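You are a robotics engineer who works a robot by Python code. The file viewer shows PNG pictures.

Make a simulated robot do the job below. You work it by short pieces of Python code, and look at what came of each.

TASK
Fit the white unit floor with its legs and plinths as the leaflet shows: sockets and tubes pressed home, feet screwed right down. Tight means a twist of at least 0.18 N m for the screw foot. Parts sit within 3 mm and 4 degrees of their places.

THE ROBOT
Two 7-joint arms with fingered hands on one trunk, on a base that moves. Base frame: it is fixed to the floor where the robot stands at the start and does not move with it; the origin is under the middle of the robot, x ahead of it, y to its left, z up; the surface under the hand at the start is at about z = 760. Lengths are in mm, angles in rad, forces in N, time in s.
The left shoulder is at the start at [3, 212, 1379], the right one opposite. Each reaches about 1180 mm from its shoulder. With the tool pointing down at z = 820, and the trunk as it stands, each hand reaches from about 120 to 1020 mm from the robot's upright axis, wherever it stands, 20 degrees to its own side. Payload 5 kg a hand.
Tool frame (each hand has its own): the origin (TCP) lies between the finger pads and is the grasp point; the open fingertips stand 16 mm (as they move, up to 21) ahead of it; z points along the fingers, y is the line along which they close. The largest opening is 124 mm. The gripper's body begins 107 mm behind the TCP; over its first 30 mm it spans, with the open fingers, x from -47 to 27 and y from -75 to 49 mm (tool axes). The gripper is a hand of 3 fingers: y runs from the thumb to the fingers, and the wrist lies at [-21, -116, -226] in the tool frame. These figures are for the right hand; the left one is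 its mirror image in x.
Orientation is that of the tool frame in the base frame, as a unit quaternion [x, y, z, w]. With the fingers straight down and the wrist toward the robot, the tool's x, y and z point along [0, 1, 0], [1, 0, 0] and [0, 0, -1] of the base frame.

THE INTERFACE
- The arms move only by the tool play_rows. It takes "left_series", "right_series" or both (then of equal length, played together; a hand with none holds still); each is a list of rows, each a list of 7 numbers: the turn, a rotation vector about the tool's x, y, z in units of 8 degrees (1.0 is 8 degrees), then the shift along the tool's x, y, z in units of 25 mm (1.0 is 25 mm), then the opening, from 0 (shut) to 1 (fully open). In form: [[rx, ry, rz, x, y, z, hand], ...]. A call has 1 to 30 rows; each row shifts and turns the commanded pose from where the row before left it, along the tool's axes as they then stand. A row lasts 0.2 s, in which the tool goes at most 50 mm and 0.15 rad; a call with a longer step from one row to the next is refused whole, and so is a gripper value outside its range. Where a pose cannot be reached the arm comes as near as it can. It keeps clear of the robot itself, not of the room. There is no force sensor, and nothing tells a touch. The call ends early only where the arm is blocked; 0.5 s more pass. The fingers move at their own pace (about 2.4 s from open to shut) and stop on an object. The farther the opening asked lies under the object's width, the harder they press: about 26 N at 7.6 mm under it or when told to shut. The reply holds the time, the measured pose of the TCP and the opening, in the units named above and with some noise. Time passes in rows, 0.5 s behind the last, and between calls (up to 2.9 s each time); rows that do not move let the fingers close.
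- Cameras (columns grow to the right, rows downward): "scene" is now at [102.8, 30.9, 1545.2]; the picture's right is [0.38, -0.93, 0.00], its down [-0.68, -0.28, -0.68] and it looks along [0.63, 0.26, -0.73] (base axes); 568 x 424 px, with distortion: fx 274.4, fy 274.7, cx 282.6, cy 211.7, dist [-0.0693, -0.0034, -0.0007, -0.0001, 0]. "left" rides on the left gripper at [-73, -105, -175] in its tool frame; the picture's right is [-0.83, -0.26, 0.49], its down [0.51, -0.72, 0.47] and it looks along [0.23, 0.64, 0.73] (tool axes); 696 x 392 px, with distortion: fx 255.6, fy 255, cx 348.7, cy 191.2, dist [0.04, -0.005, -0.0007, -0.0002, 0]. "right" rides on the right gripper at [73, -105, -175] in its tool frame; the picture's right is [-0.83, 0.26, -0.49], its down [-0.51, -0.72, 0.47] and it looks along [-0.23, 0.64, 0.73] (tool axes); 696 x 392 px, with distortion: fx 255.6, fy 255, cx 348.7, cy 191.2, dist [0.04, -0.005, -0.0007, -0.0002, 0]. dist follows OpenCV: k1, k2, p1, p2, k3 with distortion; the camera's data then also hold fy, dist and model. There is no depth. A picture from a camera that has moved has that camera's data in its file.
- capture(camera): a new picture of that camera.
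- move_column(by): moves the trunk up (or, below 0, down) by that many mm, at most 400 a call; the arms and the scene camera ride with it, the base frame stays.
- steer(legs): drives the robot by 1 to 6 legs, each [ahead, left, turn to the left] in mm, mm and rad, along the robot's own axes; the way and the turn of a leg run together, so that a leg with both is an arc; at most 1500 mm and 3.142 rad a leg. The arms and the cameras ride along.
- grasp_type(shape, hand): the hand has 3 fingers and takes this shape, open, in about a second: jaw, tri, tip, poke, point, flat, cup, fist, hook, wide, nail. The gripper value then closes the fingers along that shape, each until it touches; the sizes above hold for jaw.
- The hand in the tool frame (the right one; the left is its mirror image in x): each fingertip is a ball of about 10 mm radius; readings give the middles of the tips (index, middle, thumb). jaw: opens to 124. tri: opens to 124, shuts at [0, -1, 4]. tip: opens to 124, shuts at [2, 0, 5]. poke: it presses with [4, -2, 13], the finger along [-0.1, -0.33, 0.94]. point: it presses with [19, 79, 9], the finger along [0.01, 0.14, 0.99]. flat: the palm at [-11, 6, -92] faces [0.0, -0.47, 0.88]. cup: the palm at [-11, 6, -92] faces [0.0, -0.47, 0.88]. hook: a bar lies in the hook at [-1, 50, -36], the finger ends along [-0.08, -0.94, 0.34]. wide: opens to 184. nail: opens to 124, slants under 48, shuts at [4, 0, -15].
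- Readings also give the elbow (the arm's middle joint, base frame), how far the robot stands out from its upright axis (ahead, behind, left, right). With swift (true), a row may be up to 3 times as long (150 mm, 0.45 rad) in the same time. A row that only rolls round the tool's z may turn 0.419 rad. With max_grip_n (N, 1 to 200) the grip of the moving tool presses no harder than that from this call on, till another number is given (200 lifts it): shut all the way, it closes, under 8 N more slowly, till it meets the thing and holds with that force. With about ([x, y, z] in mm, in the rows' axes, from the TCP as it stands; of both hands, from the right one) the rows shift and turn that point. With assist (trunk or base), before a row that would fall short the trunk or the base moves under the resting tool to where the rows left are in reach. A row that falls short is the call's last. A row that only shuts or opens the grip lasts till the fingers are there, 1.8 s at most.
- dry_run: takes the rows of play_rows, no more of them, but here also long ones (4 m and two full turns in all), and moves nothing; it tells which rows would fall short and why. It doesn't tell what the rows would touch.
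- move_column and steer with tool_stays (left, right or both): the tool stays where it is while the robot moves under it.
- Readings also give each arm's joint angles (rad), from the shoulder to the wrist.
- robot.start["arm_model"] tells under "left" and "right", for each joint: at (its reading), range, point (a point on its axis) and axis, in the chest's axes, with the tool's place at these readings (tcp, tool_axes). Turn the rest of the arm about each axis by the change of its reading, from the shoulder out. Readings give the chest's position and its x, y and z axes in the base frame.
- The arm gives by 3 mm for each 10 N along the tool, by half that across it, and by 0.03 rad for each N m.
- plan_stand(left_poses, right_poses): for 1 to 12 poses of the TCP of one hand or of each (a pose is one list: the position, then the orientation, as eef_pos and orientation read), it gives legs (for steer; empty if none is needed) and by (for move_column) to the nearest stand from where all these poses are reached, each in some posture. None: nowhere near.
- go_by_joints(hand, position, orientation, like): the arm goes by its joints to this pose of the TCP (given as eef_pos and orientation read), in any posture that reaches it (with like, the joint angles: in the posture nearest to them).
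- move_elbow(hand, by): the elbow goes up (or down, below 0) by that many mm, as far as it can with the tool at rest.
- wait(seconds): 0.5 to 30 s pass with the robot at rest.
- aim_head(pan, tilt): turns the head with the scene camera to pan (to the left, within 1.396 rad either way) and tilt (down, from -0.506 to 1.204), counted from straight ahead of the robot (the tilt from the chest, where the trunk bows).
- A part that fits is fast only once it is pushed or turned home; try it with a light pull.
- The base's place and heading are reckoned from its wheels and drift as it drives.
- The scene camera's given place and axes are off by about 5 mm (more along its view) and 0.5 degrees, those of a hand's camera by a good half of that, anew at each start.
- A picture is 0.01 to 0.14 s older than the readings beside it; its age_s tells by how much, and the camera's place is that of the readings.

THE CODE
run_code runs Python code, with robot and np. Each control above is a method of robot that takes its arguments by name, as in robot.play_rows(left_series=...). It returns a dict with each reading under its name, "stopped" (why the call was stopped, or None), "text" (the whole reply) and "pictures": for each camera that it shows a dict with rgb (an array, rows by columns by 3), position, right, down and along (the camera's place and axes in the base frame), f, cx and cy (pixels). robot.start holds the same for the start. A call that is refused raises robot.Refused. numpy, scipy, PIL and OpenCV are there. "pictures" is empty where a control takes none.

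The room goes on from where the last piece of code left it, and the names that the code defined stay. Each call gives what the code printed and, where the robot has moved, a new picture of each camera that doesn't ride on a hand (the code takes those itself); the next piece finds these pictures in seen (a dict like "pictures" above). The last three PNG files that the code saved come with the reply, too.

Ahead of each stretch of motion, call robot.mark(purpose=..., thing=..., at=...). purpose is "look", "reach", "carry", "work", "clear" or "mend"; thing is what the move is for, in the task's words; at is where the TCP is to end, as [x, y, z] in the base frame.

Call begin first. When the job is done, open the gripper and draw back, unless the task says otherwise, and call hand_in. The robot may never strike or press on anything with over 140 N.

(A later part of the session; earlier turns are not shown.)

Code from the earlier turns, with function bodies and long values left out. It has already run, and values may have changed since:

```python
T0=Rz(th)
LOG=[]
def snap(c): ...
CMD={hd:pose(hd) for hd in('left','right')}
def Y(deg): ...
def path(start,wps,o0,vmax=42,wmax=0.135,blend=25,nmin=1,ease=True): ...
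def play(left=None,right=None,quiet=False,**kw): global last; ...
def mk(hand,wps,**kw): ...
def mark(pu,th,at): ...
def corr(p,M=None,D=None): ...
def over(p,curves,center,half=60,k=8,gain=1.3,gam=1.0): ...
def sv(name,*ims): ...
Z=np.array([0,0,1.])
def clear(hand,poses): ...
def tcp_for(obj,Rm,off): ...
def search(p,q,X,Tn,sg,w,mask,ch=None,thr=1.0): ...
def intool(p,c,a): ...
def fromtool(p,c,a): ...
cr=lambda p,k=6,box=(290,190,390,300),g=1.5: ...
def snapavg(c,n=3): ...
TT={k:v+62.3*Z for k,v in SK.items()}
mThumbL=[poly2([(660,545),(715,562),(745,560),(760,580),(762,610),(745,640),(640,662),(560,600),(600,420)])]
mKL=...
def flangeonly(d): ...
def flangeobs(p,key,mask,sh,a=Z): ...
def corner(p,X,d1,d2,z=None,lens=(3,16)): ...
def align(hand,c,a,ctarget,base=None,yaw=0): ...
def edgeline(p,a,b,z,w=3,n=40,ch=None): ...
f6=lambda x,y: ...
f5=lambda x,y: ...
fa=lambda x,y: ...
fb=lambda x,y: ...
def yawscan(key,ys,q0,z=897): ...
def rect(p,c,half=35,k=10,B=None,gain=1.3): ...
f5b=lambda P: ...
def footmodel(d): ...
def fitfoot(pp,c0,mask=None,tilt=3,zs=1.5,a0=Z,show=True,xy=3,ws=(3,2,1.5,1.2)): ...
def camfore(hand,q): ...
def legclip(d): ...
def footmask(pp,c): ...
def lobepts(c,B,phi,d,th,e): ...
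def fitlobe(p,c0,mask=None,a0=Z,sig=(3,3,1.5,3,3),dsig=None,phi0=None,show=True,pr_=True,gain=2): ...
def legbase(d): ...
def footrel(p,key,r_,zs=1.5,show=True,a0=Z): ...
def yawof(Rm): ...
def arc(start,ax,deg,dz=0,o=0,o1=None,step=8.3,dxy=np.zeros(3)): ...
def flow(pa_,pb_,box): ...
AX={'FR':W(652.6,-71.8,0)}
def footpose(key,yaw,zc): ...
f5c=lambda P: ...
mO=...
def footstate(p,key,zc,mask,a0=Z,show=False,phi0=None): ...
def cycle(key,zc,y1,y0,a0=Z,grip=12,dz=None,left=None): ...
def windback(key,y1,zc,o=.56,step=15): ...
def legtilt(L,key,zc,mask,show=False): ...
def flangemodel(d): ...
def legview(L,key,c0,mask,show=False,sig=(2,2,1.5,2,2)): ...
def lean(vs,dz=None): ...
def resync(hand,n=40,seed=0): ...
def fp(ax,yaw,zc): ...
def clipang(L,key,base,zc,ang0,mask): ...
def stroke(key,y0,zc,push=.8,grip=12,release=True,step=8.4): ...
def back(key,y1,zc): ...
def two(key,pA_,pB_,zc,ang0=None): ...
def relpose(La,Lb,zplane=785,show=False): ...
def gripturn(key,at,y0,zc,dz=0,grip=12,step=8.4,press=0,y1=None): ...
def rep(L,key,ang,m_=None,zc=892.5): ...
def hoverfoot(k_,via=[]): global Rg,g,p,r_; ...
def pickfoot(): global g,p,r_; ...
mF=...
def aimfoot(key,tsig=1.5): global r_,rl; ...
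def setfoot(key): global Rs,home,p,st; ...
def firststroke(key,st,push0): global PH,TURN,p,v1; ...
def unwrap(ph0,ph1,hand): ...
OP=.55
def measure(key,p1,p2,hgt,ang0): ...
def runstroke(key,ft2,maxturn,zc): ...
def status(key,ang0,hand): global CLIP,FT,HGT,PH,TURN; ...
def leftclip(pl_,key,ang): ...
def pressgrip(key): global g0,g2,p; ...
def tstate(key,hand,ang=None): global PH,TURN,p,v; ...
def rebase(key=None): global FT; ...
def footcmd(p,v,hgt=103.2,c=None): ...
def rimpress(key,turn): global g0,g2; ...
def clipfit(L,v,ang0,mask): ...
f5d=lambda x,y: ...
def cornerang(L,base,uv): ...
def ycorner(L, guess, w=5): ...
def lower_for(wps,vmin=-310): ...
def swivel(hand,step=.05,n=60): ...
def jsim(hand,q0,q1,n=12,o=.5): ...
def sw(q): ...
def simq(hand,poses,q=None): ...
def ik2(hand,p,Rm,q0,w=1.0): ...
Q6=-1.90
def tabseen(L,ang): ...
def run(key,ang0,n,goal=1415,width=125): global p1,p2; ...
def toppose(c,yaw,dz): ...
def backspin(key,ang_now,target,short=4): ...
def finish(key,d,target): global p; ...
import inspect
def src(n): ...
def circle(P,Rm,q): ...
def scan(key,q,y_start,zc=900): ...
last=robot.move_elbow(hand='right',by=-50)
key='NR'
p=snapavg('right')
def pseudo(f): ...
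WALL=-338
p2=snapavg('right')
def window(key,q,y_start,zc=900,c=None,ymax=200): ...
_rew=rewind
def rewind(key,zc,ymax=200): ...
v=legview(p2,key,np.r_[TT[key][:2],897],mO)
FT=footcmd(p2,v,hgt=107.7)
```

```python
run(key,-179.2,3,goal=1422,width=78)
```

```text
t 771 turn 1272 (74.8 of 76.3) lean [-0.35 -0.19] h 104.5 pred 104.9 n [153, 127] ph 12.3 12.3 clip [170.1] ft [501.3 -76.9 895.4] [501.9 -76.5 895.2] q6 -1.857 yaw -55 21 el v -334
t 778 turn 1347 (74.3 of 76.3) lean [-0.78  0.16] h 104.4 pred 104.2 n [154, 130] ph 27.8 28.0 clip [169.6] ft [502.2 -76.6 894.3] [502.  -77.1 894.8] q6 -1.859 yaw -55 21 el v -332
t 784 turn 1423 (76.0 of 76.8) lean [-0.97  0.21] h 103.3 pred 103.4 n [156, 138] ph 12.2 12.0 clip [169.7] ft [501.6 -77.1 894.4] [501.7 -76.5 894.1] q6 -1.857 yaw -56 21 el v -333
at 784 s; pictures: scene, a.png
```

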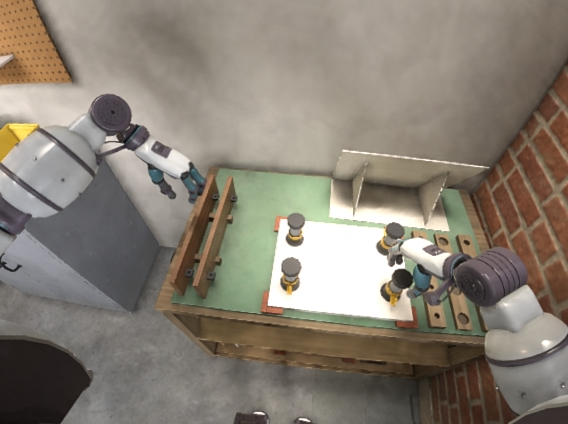

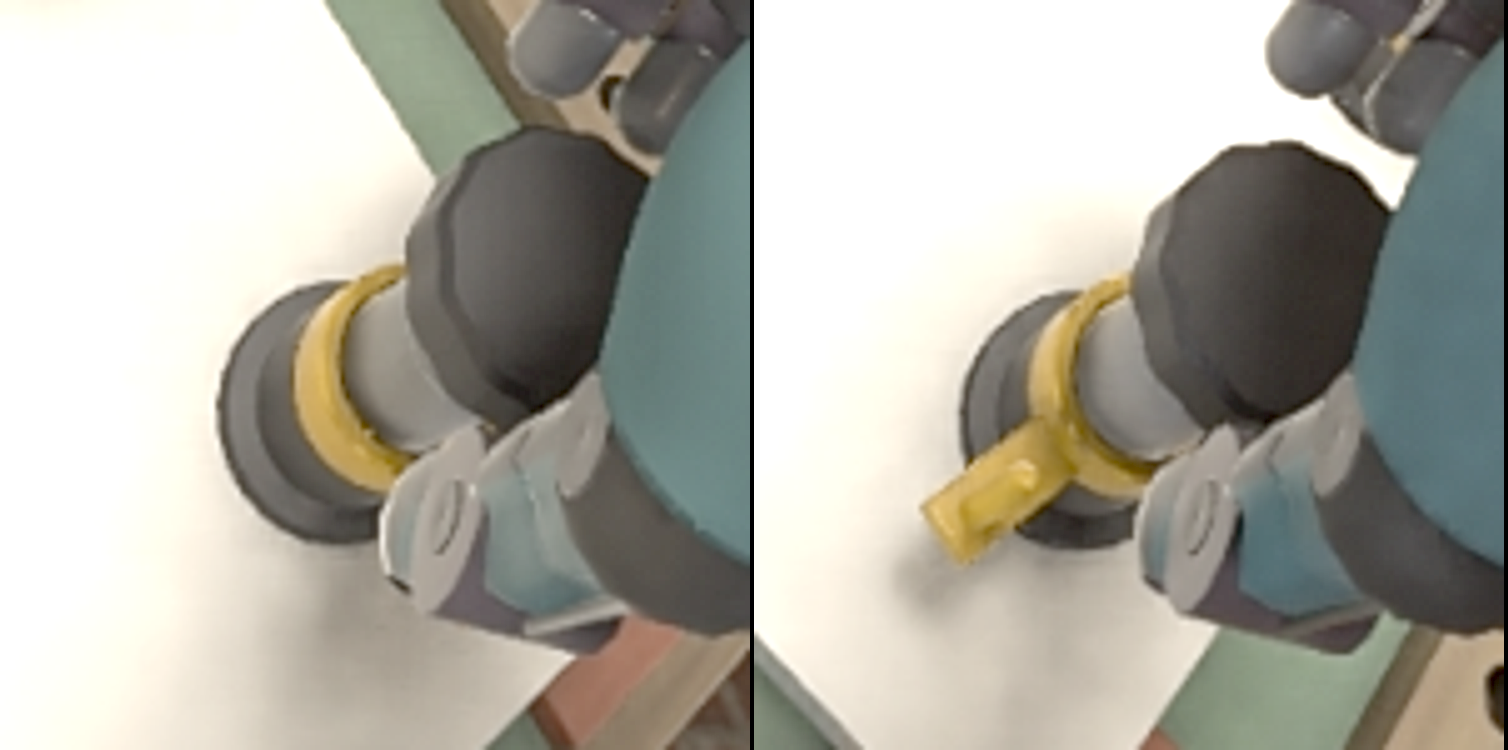

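```python
import linecache
ks=[k for k in linecache.cache if k.startswith('code')]
ks.sort(key=lambda s:int(s[4:]))
print(ks[-30:])
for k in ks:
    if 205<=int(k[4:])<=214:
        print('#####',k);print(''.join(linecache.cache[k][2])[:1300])
rebase(key);tstate(key,0,169.7);FT=footcmd(p,v);print(FT@T0,AX[key]@T0)
```

```text
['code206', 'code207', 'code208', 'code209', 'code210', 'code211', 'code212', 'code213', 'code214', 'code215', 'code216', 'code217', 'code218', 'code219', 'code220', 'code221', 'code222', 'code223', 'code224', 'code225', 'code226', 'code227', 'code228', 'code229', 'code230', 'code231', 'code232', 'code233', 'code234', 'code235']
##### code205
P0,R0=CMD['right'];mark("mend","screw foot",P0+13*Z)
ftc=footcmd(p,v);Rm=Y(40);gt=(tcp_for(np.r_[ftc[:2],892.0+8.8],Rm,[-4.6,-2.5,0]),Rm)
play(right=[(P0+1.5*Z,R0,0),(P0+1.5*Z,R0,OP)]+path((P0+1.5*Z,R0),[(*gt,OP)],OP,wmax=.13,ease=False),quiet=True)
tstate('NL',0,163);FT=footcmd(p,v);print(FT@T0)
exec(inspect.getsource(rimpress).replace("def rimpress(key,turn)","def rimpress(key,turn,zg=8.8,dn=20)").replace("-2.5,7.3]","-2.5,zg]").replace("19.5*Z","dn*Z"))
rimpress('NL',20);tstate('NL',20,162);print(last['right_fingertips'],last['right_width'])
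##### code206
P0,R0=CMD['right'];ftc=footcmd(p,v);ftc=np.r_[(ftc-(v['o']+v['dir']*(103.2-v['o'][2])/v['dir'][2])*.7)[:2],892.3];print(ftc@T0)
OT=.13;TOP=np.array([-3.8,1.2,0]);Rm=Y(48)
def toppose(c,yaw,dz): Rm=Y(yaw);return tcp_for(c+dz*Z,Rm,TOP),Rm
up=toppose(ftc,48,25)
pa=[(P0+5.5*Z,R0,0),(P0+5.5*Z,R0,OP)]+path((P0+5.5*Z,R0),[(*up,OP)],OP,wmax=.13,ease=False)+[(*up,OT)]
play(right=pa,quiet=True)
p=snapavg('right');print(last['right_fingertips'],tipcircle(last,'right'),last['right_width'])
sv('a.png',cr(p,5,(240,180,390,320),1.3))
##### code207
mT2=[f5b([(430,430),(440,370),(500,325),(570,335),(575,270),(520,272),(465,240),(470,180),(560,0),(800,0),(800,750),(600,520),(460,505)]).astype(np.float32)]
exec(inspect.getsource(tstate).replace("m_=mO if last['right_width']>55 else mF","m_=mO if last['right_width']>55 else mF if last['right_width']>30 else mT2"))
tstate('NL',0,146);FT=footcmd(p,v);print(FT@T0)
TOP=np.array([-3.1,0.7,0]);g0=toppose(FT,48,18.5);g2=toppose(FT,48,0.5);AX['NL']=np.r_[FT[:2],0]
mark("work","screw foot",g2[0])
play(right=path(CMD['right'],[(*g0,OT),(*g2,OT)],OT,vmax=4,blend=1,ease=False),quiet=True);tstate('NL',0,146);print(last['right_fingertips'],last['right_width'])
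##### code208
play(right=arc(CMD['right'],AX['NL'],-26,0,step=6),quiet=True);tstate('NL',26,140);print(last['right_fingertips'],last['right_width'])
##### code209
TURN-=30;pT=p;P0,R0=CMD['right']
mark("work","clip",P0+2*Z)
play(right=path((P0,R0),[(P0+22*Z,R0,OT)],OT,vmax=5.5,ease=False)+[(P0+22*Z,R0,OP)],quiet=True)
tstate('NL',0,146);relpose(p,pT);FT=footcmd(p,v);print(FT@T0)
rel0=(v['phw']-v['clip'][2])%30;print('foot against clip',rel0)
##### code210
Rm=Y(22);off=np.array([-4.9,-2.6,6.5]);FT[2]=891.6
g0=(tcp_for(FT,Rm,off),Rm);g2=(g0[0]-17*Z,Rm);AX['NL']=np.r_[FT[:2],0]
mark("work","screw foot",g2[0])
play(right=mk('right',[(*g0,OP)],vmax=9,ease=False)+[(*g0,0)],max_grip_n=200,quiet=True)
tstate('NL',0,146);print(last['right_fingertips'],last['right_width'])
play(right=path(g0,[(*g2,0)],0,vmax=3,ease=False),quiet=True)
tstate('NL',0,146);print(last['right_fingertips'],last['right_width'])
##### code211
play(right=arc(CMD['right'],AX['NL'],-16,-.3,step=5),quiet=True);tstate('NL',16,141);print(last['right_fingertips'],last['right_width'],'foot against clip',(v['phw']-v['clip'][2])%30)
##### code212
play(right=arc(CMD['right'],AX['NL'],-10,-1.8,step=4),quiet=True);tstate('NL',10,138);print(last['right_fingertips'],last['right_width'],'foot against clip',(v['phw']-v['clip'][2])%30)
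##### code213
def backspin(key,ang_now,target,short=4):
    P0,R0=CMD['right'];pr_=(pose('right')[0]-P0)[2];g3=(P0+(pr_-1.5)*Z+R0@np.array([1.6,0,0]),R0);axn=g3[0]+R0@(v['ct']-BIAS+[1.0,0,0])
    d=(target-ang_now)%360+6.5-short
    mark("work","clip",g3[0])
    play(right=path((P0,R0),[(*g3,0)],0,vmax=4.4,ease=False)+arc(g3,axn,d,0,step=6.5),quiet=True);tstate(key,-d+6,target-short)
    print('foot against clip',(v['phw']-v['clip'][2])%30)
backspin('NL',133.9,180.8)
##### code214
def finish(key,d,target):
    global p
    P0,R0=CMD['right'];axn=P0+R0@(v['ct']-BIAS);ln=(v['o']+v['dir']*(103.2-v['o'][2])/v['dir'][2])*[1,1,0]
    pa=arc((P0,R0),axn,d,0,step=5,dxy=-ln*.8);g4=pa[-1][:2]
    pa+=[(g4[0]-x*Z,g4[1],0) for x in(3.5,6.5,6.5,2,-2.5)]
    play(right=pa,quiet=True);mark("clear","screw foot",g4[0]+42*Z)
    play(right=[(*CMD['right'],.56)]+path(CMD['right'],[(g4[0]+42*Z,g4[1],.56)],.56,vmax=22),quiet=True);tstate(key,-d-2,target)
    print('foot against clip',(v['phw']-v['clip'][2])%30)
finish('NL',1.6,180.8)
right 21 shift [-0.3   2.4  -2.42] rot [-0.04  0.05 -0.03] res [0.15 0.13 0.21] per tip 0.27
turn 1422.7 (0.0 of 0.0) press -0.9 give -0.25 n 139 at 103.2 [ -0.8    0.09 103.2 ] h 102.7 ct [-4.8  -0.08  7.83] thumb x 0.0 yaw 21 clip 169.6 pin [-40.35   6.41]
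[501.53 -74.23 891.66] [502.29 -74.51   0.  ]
at 784 s; pictures: scene, a.png
```

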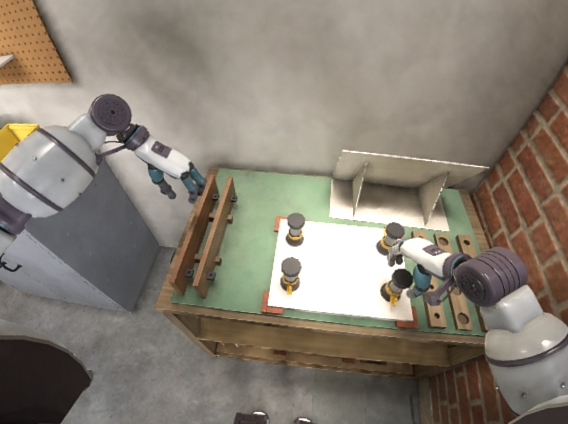

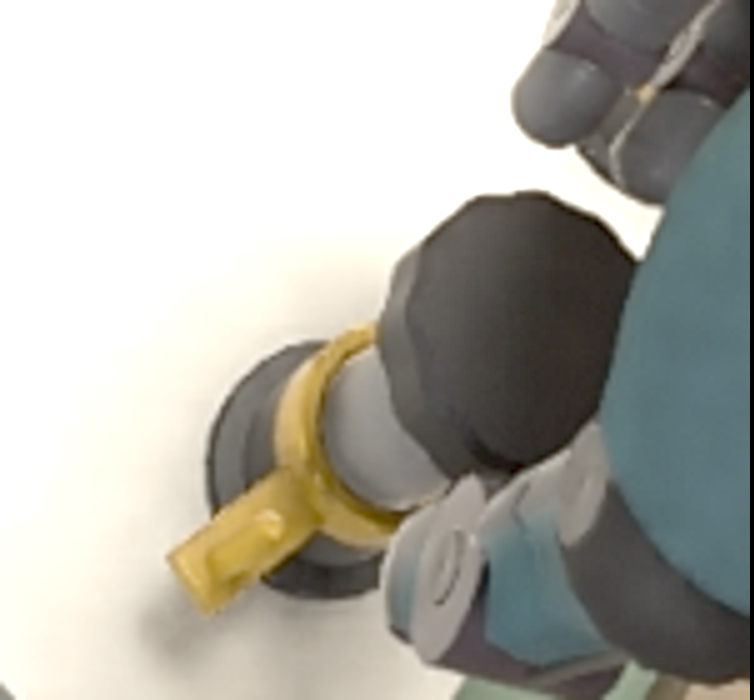

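```python
print('now',v['phw'],(v['phw']-21)%30,(v['phw']-v['clip'][2])%30)
for i in range(225,258):
    L=LOG[i]
    if 'cmd' not in L or L['cmd'] is None: continue
    st_=L['st'];w=st_['right_width']
    if abs(L['cmd'][0]@T0-[499,215,890])[:2].max()>20: continue
    if w<30: continue
    try:
        vv=legview(L,'NL',np.r_[TT['NL'][:2],892.6],mO if w>55 else mF)
        print(i,'t',st_['clock'],'yaw %.1f'%yawof(L['cmd'][1]),'w',w,'z cmd %.1f press %.1f'%(L['cmd'][0][2],st_['right_eef_pos'][2]-L['cmd'][0][2]),'toolphase %.1f'%((vv['phw']-yawof(L['cmd'][1]))%30),'ct',vv['ct'].round(1),vv['n'])
    except Exception as e: print(i,e)
```

```text
now 12.007177161476491 21.00717716147649 22.406911018912865
225 t 543.0 yaw 100.0 w 67.9 z cmd 901.5 press 0.6 toolphase 1.9 ct [-6.   4.9  8.1] 101
226 t 548.6 yaw -21.0 w 67.5 z cmd 900.4 press 0.1 toolphase 6.6 ct [-6.4  2.4  4.5] 152
227 t 551.1 yaw 99.0 w 67.8 z cmd 899.7 press 0.2 toolphase 1.4 ct [-6.8  5.3  6.2] 86
228 t 556.7 yaw -21.9 w 67.9 z cmd 898.5 press -0.4 toolphase 6.1 ct [-6.6  2.1  2.3] 156
229 t 559.1 yaw 101.0 w 68.7 z cmd 899.3 press 0.7 toolphase 4.1 ct [-5.6  0.7  2.3] 155
230 t 564.5 yaw -19.8 w 66.1 z cmd 898.1 press 0.5 toolphase 6.0 ct [-6.3  1.6  1.9] 152
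231 t 566.7 yaw 100.0 w 66.2 z cmd 898.1 press 0.1 toolphase 5.9 ct [-6.5  1.8  1.5] 156
232 t 572.3 yaw -20.9 w 68.2 z cmd 896.9 press -0.6 toolphase 8.4 ct [-5.9  1.7  1.4] 154
233 t 574.7 yaw 102.0 w 68.7 z cmd 897.5 press 0.3 toolphase 4.5 ct [-5.5  0.1  1.9] 151
234 t 580.5 yaw -18.9 w 67.1 z cmd 896.4 press 1.0 toolphase 6.3 ct [-5.2  0.5  1.6] 154
235 t 582.7 yaw 101.0 w 67.5 z cmd 895.6 press -0.5 toolphase 6.3 ct [-5.8  1.4  0.4] 155
236 t 588.7 yaw -20.0 w 67.9 z cmd 896.3 press -1.7 toolphase 6.5 ct [-6.1  1.1  2. ] 151
237 t 590.9 yaw 103.0 w 68.1 z cmd 896.3 press 0.4 toolphase 3.8 ct [-5.2  0.1  1.4] 149
238 t 596.7 yaw -17.5 w 66.6 z cmd 895.1 press -1.3 toolphase 5.4 ct [-5.4  0.9  1.4] 148
239 t 599.2 yaw 103.0 w 66.3 z cmd 894.1 press -0.8 toolphase 4.6 ct [-6.3  0.2  0. ] 145
240 t 605.1 yaw -17.2 w 68.0 z cmd 892.9 press -0.4 toolphase 6.4 ct [-5.6  0.5  0.3] 147
241 t 607.0 yaw 64.0 w 68.2 z cmd 900.4 press -1.2 toolphase 15.2 ct [-6.2  0.7  8. ] 149
242 t 607.0 yaw 63.7 w 68.2 z cmd 899.5 press -0.3 toolphase 15.4 ct [-6.2  0.7  7.9] 152
243 t 611.9 yaw 24.7 w 41.0 z cmd 878.7 press 8.7 toolphase 19.1 ct [-7.1 -3.3 -4.8] 82
244 t 612.5 yaw 24.7 w 40.5 z cmd 886.7 press 2.2 toolphase 17.2 ct [-6.6 -3.3 -4.3] 84
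245 t 615.0 yaw 40.0 w 67.9 z cmd 900.8 press -1.1 toolphase 1.7 ct [-5.6 -1.6  9.3] 140
246 t 619.5 yaw 20.0 w 41.8 z cmd 881.0 press 5.8 toolphase 5.9 ct [-7.7 -0.7 -6.1] 89
251 t 629.8 yaw 22.0 w 66.3 z cmd 914.2 press 0.5 toolphase 1.0 ct [-2.2  2.4 23.3] 153
252 t 633.4 yaw 22.0 w 40.7 z cmd 898.1 press -1.1 toolphase 1.3 ct [-6.5 -3.2  5.7] 89
253 t 635.0 yaw 22.0 w 41.7 z cmd 881.1 press 13.3 toolphase 1.0 ct [-7.2 -3.   3.9] 86
254 t 636.2 yaw 6.0 w 42.3 z cmd 880.8 press 13.2 toolphase 8.4 ct [-8.8 -3.7  1.6] 99
255 t 637.4 yaw -4.0 w 42.3 z cmd 879.0 press 14.1 toolphase 10.0 ct [-8.7 -3.5  1.2] 91
256 t 640.2 yaw 45.4 w 39.9 z cmd 891.6 press 3.8 toolphase 4.6 ct [-8.2 -3.4  2.3] 99
257 t 644.2 yaw 47.0 w 69.0 z cmd 933.6 press 1.4 toolphase 7.7 ct [-10.1  -2.5  43.2] 155
at 784 s; pictures: none, as the robot has not moved
```

```python
Rm=Y(11);off=np.array([-4.9,-2.6,6.5]);FT=FT+T0@np.array([.4,0,0]);FT[2]=891.6
g0=(tcp_for(FT,Rm,off),Rm);g2=(g0[0]-17*Z,Rm);AX[key]=np.r_[FT[:2],0]
mark("work","screw foot",g2[0])
play(right=mk('right',[(*g0,OP)],vmax=9,ease=False)+[(*g0,0)],max_grip_n=200,quiet=True)
tstate(key,0,169.6);print(last['right_fingertips'],last['right_width'])
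play(right=path(g0,[(*g2,0)],0,vmax=3,ease=False),quiet=True)
tstate(key,0,169.6);print(last['right_fingertips'],last['right_width'],'foot against clip',(v['phw']-v['clip'][2])%30)
```

```text
turn 1422.7 (-0.1 of 0.0) press 0.3 give 0.06 n 96 at 103.2 [  1.24  -0.22 103.2 ] h 103.9 ct [-6.62  0.68  6.93] thumb x 0.4 yaw 11 clip 169.4 pin [-40.05   6.17]
[[9.6, 28.2, 5.2], [-15.2, 30.7, 4.8], [0.4, -33.7, 3.3]] 40.9
turn 1422.7 (-0.0 of 0.0) press 13.3 give 0.06 n 92 at 103.2 [  0.29   0.08 103.2 ] h 102.4 ct [-7.43 -0.39  2.74] thumb x -0.9 yaw 11 clip 169.6 pin [-40.39   6.19]
[[9.2, 27.6, 4.8], [-15.4, 29.2, 4.0], [-0.9, -34.5, 2.6]] 41.8 foot against clip 22.433468311907887
at 788 s; pictures: scene, a.png
```

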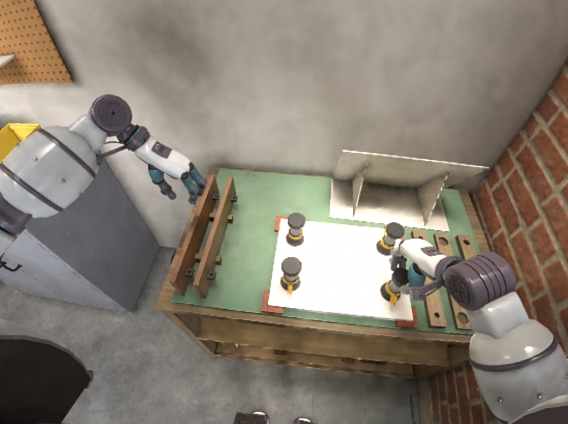

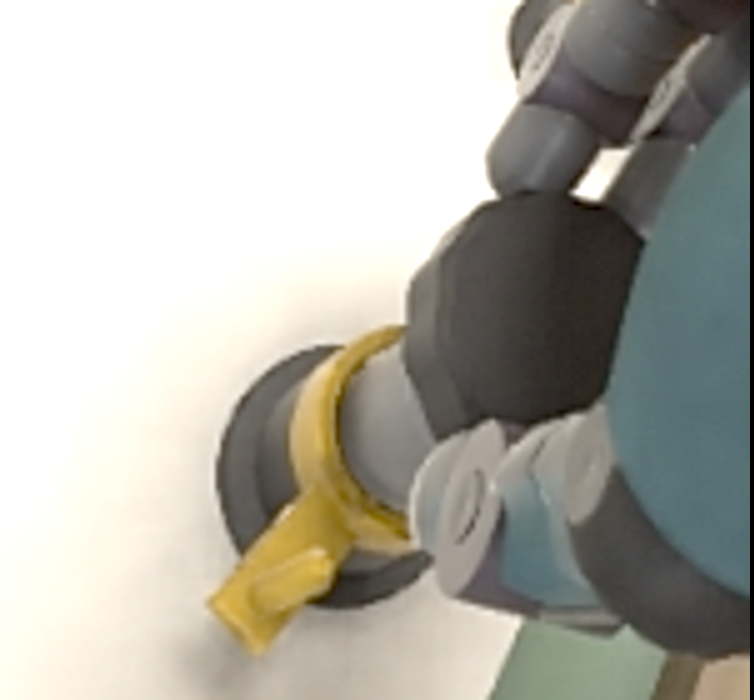

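```python
play(right=arc(CMD['right'],AX[key],-30,-.4,step=5),quiet=True);tstate(key,30,168);print(last['right_fingertips'],last['right_width'],'foot against clip',(v['phw']-v['clip'][2])%30 if 'clip' in v else None)
```

```text
turn 1447.1 (24.4 of 30.0) press 12.6 give 0.79 n 84 at 103.2 [ -0.19  -0.41 103.2 ] h 103.6 ct [-8.82 -0.92 -0.07] thumb x -4.2 yaw -19 clip 170.8 pin [-41.59   6.8 ]
[[10.9, 25.5, 4.7], [-14.6, 30.6, 3.1], [-4.2, -33.5, 2.6]] 41.8 foot against clip 26.793452844926833
at 790 s; pictures: scene, a.png
```

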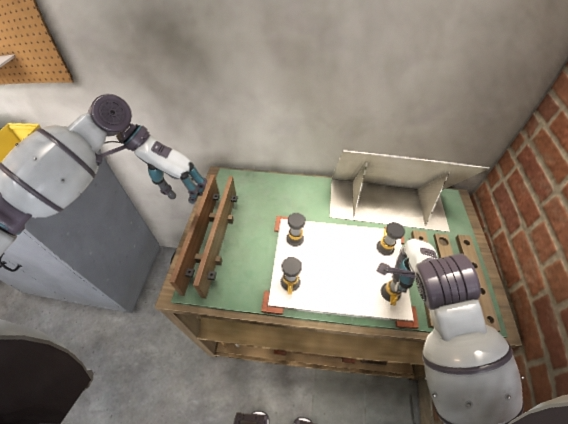

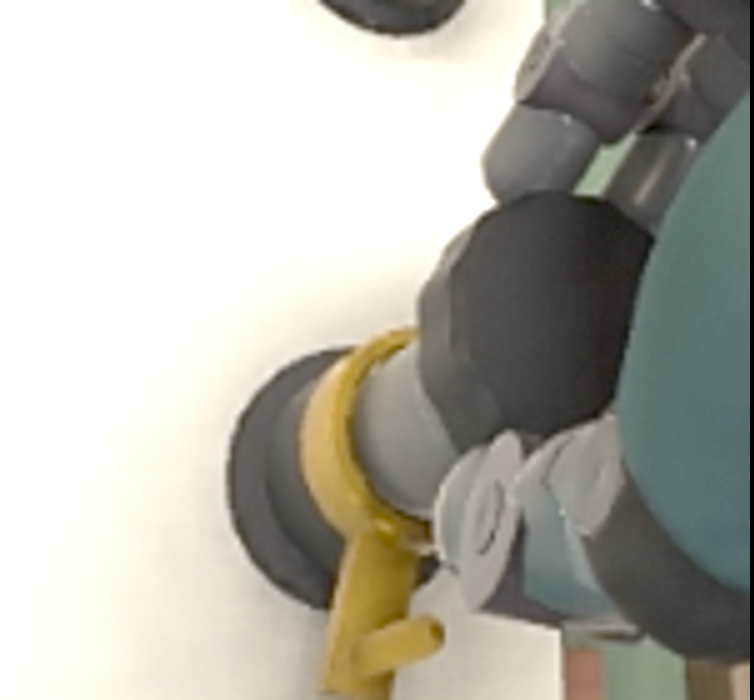

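```python
play(right=arc(CMD['right'],AX[key],-10,-1.2,step=4),quiet=True);tstate(key,10,168);print(last['right_fingertips'],last['right_width'],'foot against clip',(v['phw']-v['clip'][2])%30 if 'clip' in v else None)
```

```text
turn 1453.8 (6.7 of 10.0) press 13.9 give 0.96 n 83 at 103.2 [ -0.4   -0.27 103.2 ] h 103.2 ct [-9.17 -0.45  0.37] thumb x -4.2 yaw -29 clip 165.6 pin [-40.85   8.46]
[[10.9, 25.5, 4.7], [-14.6, 30.6, 3.1], [-4.2, -33.5, 2.6]] 41.9 foot against clip 25.356366524304093
at 791 s; pictures: scene, a.png
```

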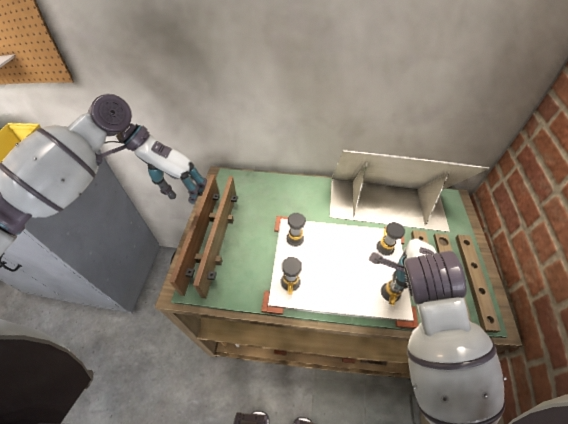

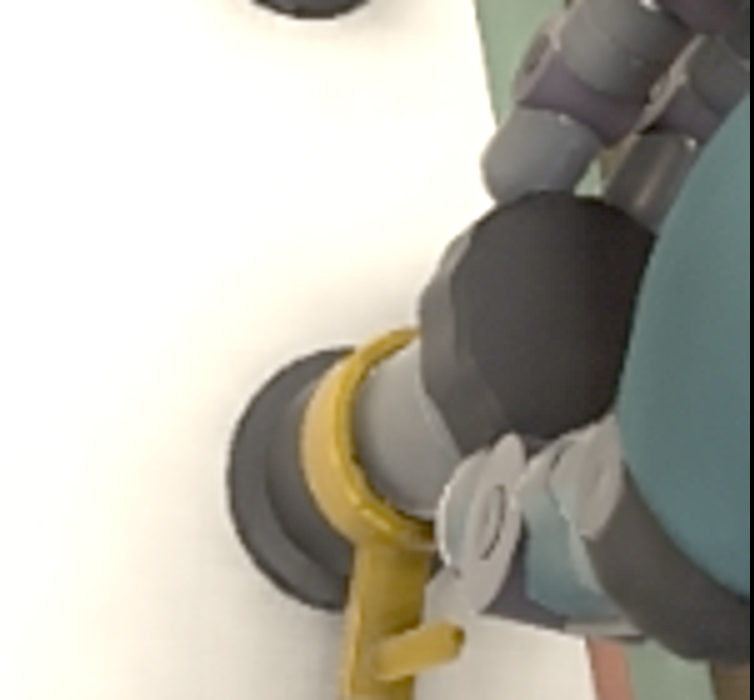

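```python
backspin(key,165.8,181.3)
```

```text
turn 1444.6 (-9.2 of -12.0) press 2.9 give -0.13 n 91 at 103.2 [ -0.33  -0.48 103.2 ] h 103.0 ct [-8.3  -0.54  3.13] thumb x -0.7 yaw -11 clip 174.6 pin [-41.7    2.93]
foot against clip 25.5521072468203
at 793 s; pictures: scene, a.png
```

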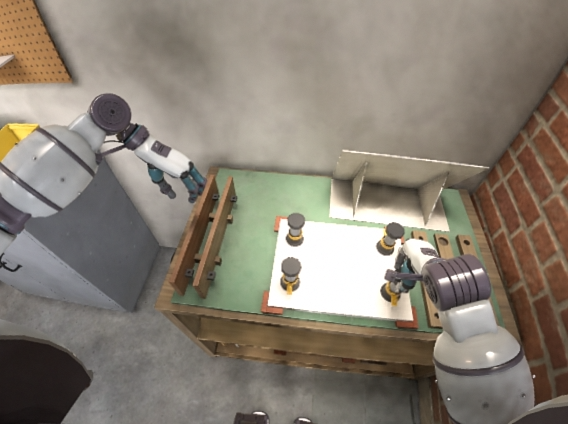

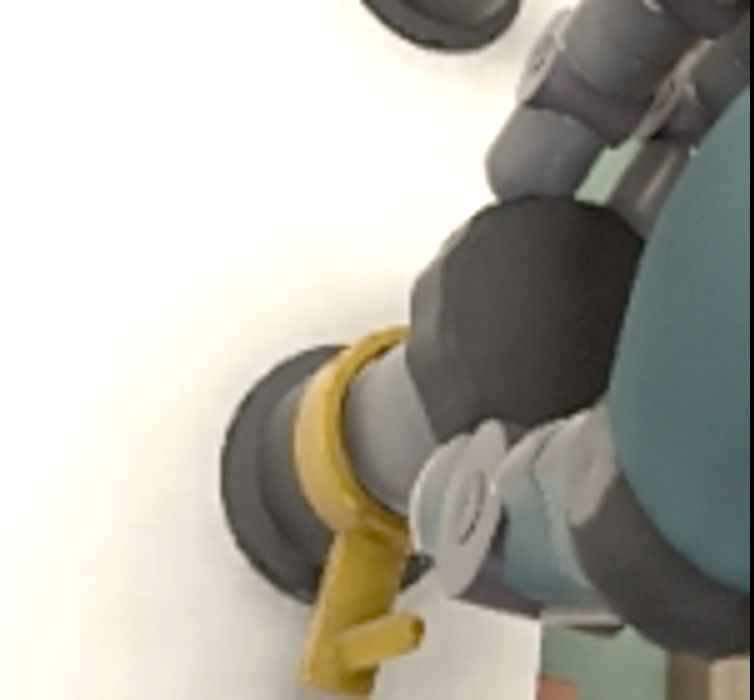

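```python
finish(key,3.6,181.3)
```

```text
turn 1436.8 (-7.8 of -5.6) press 0.1 give -0.16 n 147 at 103.2 [ -0.18  -0.46 103.2 ] h 101.9 ct [-8.27 -0.45 43.76] thumb x -0.4 yaw -7 clip -176.4 pin [-42.08  -3.38]
foot against clip 24.411298799843905
at 797 s; pictures: scene, a.png
```

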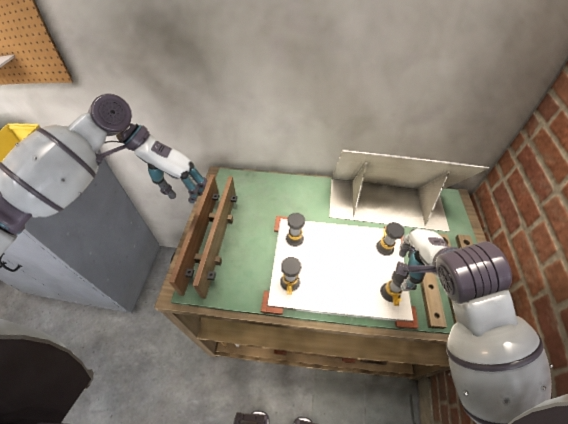

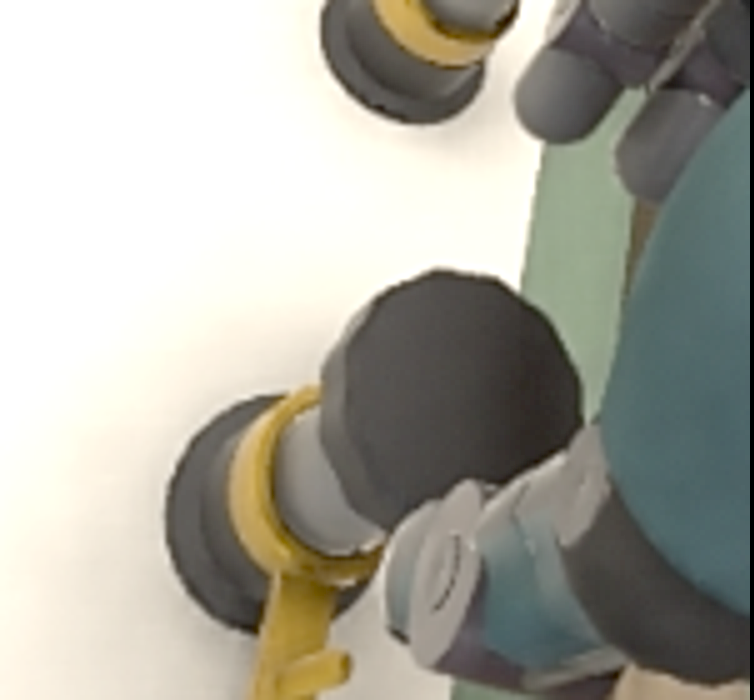

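```python
pNR=p
pl=snapavg('left',4);ps=snapavg('scene',3)
sv('a.png',cr(pl,2,(0,0,696,392),1.4))
sv('b.png',cr(ps,5,(150,150,440,345),1.3))
sv('c.png',cr(pNR,2,(0,0,696,392),1.0))
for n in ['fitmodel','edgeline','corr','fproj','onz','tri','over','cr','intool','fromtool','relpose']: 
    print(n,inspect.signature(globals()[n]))
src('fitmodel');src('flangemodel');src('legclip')
```

```text
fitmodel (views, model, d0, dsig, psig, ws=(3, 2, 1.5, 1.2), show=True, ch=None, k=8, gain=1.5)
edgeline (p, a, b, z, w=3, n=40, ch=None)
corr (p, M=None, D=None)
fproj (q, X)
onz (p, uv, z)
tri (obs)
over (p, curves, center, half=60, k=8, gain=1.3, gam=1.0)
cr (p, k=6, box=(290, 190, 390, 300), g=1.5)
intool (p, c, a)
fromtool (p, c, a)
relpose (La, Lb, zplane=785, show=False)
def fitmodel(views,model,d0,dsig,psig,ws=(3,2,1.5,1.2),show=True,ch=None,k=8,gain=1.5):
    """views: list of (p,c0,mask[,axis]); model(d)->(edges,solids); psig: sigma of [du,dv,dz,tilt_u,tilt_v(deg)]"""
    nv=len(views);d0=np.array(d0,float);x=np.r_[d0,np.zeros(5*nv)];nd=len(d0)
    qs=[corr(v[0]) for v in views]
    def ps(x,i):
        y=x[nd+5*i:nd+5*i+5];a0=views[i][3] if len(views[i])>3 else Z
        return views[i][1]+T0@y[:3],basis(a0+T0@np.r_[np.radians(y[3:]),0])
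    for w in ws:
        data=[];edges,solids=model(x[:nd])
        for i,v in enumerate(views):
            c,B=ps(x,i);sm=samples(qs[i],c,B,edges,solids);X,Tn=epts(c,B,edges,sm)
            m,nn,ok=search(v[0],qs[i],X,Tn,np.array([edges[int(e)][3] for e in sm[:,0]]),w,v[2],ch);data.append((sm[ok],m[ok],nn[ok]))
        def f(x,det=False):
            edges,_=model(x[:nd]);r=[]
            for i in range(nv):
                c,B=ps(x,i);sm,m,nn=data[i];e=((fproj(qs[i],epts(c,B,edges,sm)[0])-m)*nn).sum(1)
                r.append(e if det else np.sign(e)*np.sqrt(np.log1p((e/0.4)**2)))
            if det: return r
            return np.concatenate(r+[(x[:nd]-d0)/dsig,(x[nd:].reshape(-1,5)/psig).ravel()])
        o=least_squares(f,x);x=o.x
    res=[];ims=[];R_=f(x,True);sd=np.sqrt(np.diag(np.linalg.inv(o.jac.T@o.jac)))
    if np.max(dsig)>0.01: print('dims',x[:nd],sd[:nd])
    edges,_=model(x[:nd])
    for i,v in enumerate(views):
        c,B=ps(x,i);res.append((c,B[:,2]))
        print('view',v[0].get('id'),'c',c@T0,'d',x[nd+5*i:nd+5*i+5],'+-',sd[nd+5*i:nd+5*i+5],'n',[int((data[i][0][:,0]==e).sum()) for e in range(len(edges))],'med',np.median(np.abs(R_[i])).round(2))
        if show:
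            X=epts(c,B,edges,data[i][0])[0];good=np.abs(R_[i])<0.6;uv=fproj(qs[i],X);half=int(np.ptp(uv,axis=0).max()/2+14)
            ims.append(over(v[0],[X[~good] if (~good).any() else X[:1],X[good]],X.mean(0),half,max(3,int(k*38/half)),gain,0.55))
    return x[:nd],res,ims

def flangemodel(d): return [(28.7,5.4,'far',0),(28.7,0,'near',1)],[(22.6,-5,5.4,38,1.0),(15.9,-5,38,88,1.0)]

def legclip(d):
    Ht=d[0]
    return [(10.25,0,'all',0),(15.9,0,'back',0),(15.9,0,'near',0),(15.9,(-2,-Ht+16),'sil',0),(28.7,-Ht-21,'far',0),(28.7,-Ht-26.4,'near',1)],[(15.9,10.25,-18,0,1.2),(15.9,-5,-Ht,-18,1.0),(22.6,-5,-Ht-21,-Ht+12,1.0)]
at 797 s; pictures: a.png, b.png, c.png
```

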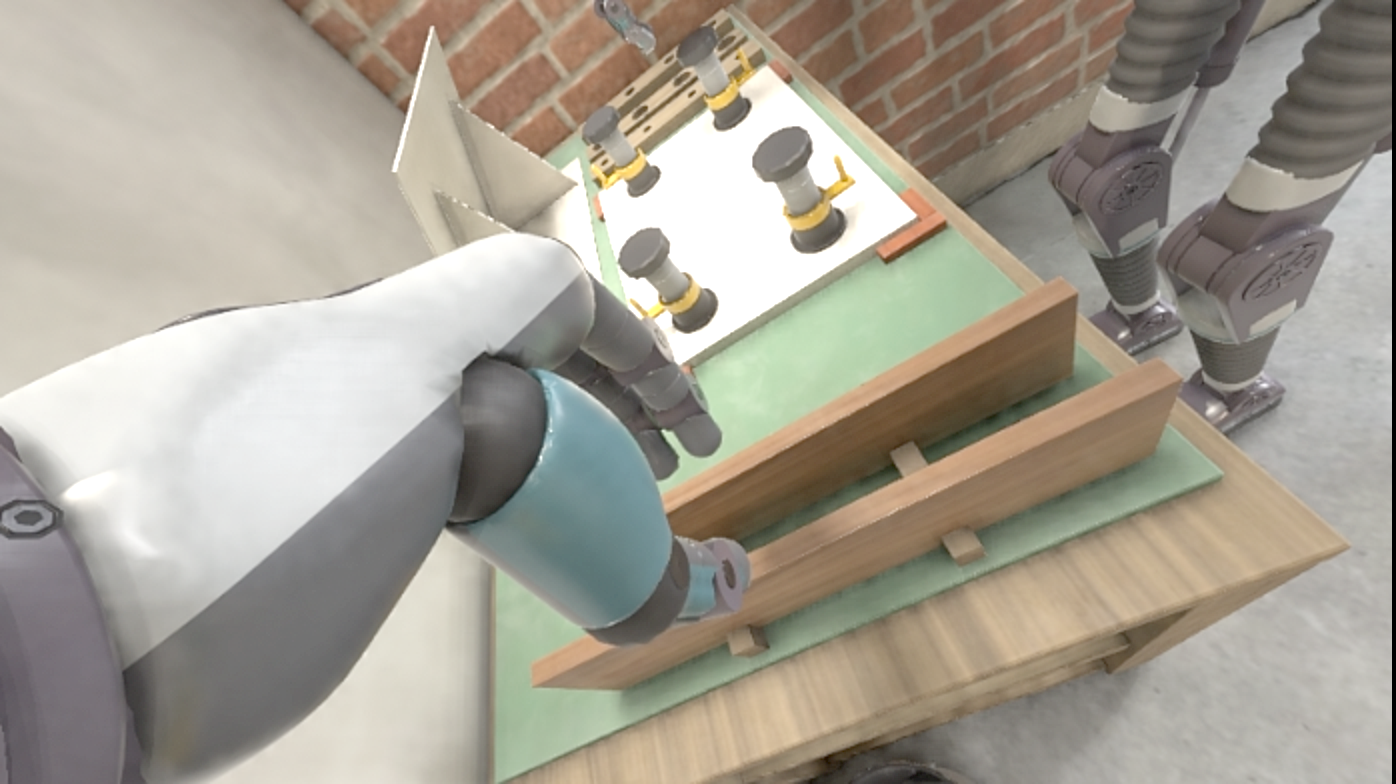

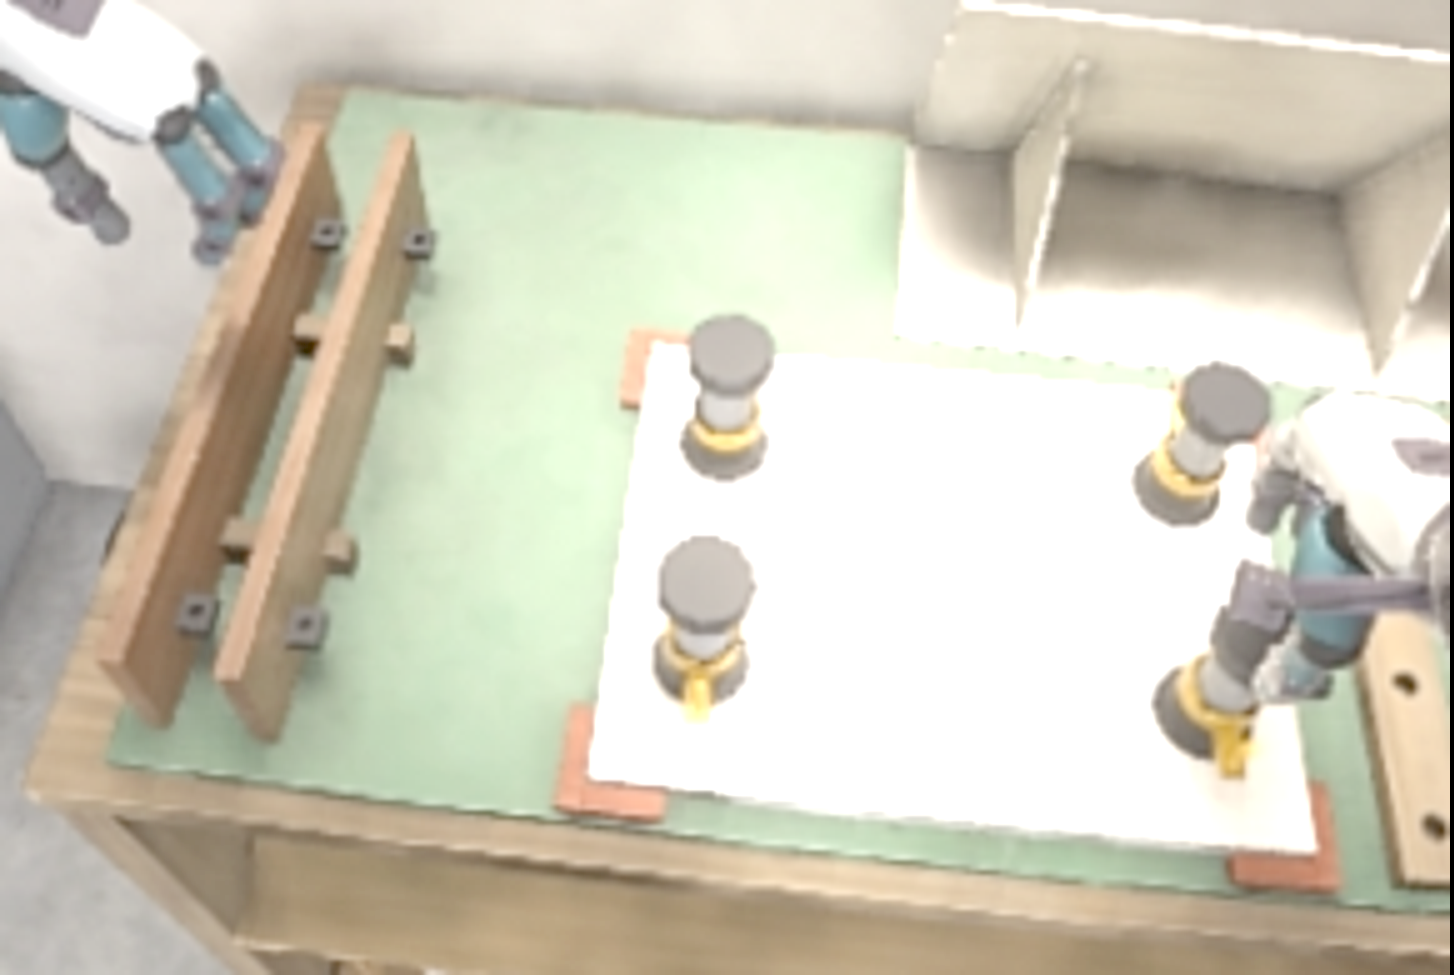

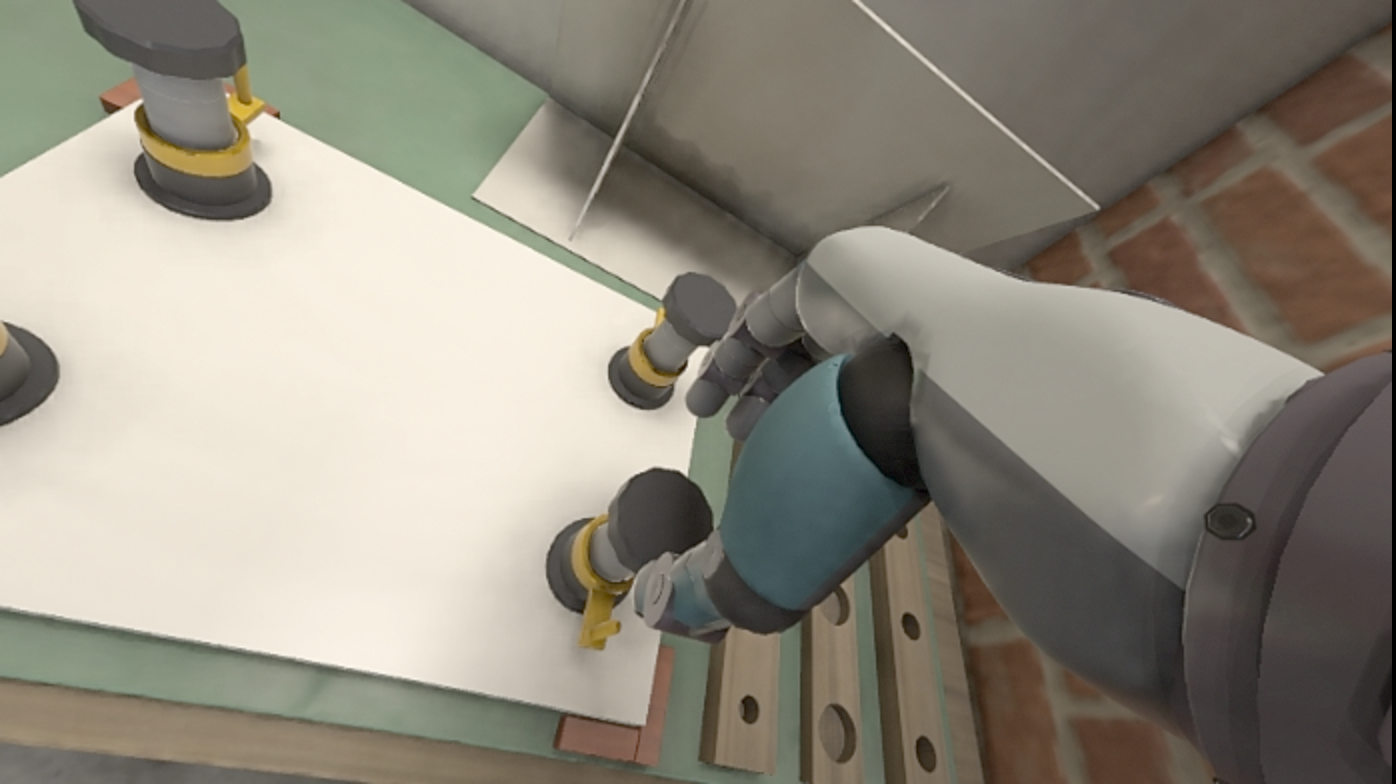

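```python
pseudo(search);print();pseudo(over);print();pseudo(corr);print();pseudo(intool);print();pseudo(fromtool);print(); pseudo(snap)
print(mKL,mThumbL)
sv('a.png',cr(LOG[244],2,(0,0,696,392),1.3))
```

```text
a b gray + NULL p, ch ()2 ->g, ch; to L1 np sqrt + NULL|self np maximum + NULL|self g 0 ()2 4 + ()1 20 * to L2 g ->g; fproj + NULL q, X ()2 ->uv; fproj + NULL q, X Tn 0.1 * + ()2 uv - ->t, t; np linalg norm + NULL|self t 1 ('axis',) CALL_KW None None BUILD_SLICE None BUILD_TUPLE [] /= ->t; np stack + NULL|self t None None BUILD_SLICE 1 BUILD_TUPLE [] UNARY_NEGATIVE t None None BUILD_SLICE 0 BUILD_TUPLE [] BUILD_LIST -1 ()2 ->nn; np arange + NULL|self w UNARY_NEGATIVE 1 - w 1.001 + 0.1 ()3 ->sarr; 0 ->pr; (-1, 0, 1) GET_ITER to L4 ->o; uv None None BUILD_SLICE None BUILD_TUPLE [] nn None None BUILD_SLICE None BUILD_TUPLE [] sarr None None None BUILD_SLICE None BUILD_TUPLE [] * + t None None BUILD_SLICE None BUILD_TUPLE [] o * 0.8 * + ->U; pr map_coordinates + NULL g U (Ellipsis, 1) [] U (Ellipsis, 0) [] BUILD_LIST 3 'nearest' ('order', 'mode') CALL_KW 3 / + ->pr; to L3 END_FOR gaussian_filter + NULL pr (0, 3) (0, 1) ('order',) CALL_KW 10 * ->gr; np where + NULL|self sg None None BUILD_SLICE None BUILD_TUPLE [] 0 == np abs + NULL|self gr ()1 gr sg None None BUILD_SLICE None BUILD_TUPLE [] * ()3 ->gr; gr np exp + NULL|self -0.5 sarr, w 1.2 * / 2 ** * ()1 * None None BUILD_SLICE 10 -10 BUILD_SLICE BUILD_TUPLE [] argmax + NULL|self 1 ()1 10 + ->k; gr np arange + NULL|self len + NULL k ()1 ()1 k BUILD_TUPLE [] ->st; k 10 > k len + NULL sarr ()1 11 - < & st thr 3 * > & uv None None BUILD_SLICE 0 BUILD_TUPLE [] 4 > & uv None None BUILD_SLICE 1 BUILD_TUPLE [] 4 > & uv None None BUILD_SLICE 0 BUILD_TUPLE [] g shape 1 [] 5 - < & uv None None BUILD_SLICE 1 BUILD_TUPLE [] g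 shape 0 [] 5 - < & ->ok; mask to L7 ok np array + NULL|self uv GET_ITER a a b b SWAP BUILD_LIST SWAP GET_ITER to L6 UNPACK_SEQUENCE ->a; ->b; all + NULL a b BUILD_TUPLE <code object <genexpr> at 0x7fdb2d770ab0, file "code30", line 35> MAKE_FUNCTION closure mask GET_ITER ()0 ()1 LIST_APPEND to L5 END_FOR SWAP ->b; ->a; ()1 &= ->ok; uv, nn sarr k [] None None BUILD_SLICE None BUILD_TUPLE [] * + nn ok BUILD_TUPLE RETURN_VALUE SWAP SWAP ->b; ->a; RERAISE

corr + NULL p ()1 ->q; fproj + NULL q, center ()2 0 [] ->c; int + NULL c 0 [] half - ()1 int + NULL c 1 [] half - ()1 ->y0, x0; Image fromarray + NULL|self p 'rgb' [] ()1 crop + NULL|self x0, y0 x0 2 half * + y0 2 half * + BUILD_TUPLE ()1 resize + NULL|self 2 half * k * 2 half * k * BUILD_TUPLE Image BICUBIC ()2 ->im; np ascontiguousarray + NULL|self np clip + NULL|self 255 np array + NULL|self im ()1 255 / gain * gam ** * 0 255 ()3 astype + NULL|self np uint8 ()1 ()1 ->im; BUILD_LIST ((255, 0, 0), (0, 255, 0), (0, 160, 255), (255, 255, 0), (255, 0, 255), (0, 255, 255)) LIST_EXTEND ->cols; enumerate + NULL curves ()1 GET_ITER to L4 UNPACK_SEQUENCE ->i, cv; fproj + NULL q, cv ()2 x0, y0 BUILD_LIST - 0.5 + k * 0.5 - GET_ITER to L3 ->uv; cv2 circle + NULL|self im int + NULL round + NULL uv 0 [] ()1 ()1 int + NULL round + NULL uv 1 [] ()1 ()1 BUILD_TUPLE 1 cols, i 6 % [] -1 ()5 to L2 END_FOR to L1 END_FOR im RETURN_VALUE

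M to L1 MOUNT to L2 M ->M, D; to L3 DRIFT to L4 D ->D; M, p 'cam' [] [] ->m; Rc + NULL p ()1 ->Rm, p; 'position' [] Rm, m None 3 BINARY_SLICE @ + ->pos, Rm; Rot from_rotvec + NULL|self m 3 None BINARY_SLICE 1000 / ()1 as_matrix + NULL|self ()0 @ ->Rm; p get + NULL|self 'pre' ()1 TO_BOOL to L5 Rz + NULL D 2 [] 1000 / ()1 ->Q, Q; pos @ D 0 [] D 1 [] 0 BUILD_LIST + ->pos, Q; Rm @ ->Rm; dict + NULL p ()1 ->q, q; update + NULL|self pos, Rm None None BUILD_SLICE 0 BUILD_TUPLE [] Rm None None BUILD_SLICE 1 BUILD_TUPLE [] Rm None None BUILD_SLICE 2 BUILD_TUPLE [] ('position', 'right', 'down', 'along') CALL_KW q RETURN_VALUE

corr + NULL p ()1 ->q; CAM p 'cam' [] [] UNPACK_SEQUENCE ->cm, M; Rc + NULL p ()1 M T @ ->Rt, p; 'position' [] Rt, cm @ - ->pt; Rt T c, pt - @ Rt T a @ BUILD_TUPLE RETURN_VALUE

CAM p 'cam' [] [] UNPACK_SEQUENCE ->cm, M; Rc + NULL p ()1 M T @ ->Rt, p; 'position' [] Rt, cm @ - ->pt; pt, Rt c @ + Rt, a @ BUILD_TUPLE RETURN_VALUE

cap + NULL c ()1 ->p, c; p 'cam' ->STORE_SUBSCR; last items + NULL|self ()0 GET_ITER k v SWAP BUILD_MAP SWAP GET_ITER to L3 UNPACK_SEQUENCE ->k, v; k ('pictures', 'text') CONTAINS_OP to L2 to L1 k, v MAP_ADD to L1 END_FOR SWAP ->v; ->k; p 'st' ->STORE_SUBSCR; LOG append + NULL|self p ()1 len + NULL LOG ()1 1 - p 'id' ->STORE_SUBSCR; p RETURN_VALUE SWAP SWAP ->v; ->k; RERAISE
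[array([[310.  , 210.  ],
       [322.  , 228.33],
       [330.33, 246.67],
       [337.  , 268.33],
       [343.67, 268.33],
       [352.  , 271.33],
       [358.67, 268.  ],
       [371.17, 271.67],
       [377.  , 283.33],
       [376.17, 295.  ],
       [368.67, 307.5 ],
       [310.  , 310.  ]], dtype=float32)] [array([[329.75, 272.25],
       [357.25, 280.75],
       [372.25, 279.75],
       [379.75, 289.75],
       [380.75, 304.75],
       [372.25, 319.75],
       [319.75, 330.75],
       [279.75, 299.75],
       [299.75, 209.75]], dtype=float32)]
at 797 s; pictures: a.png
```

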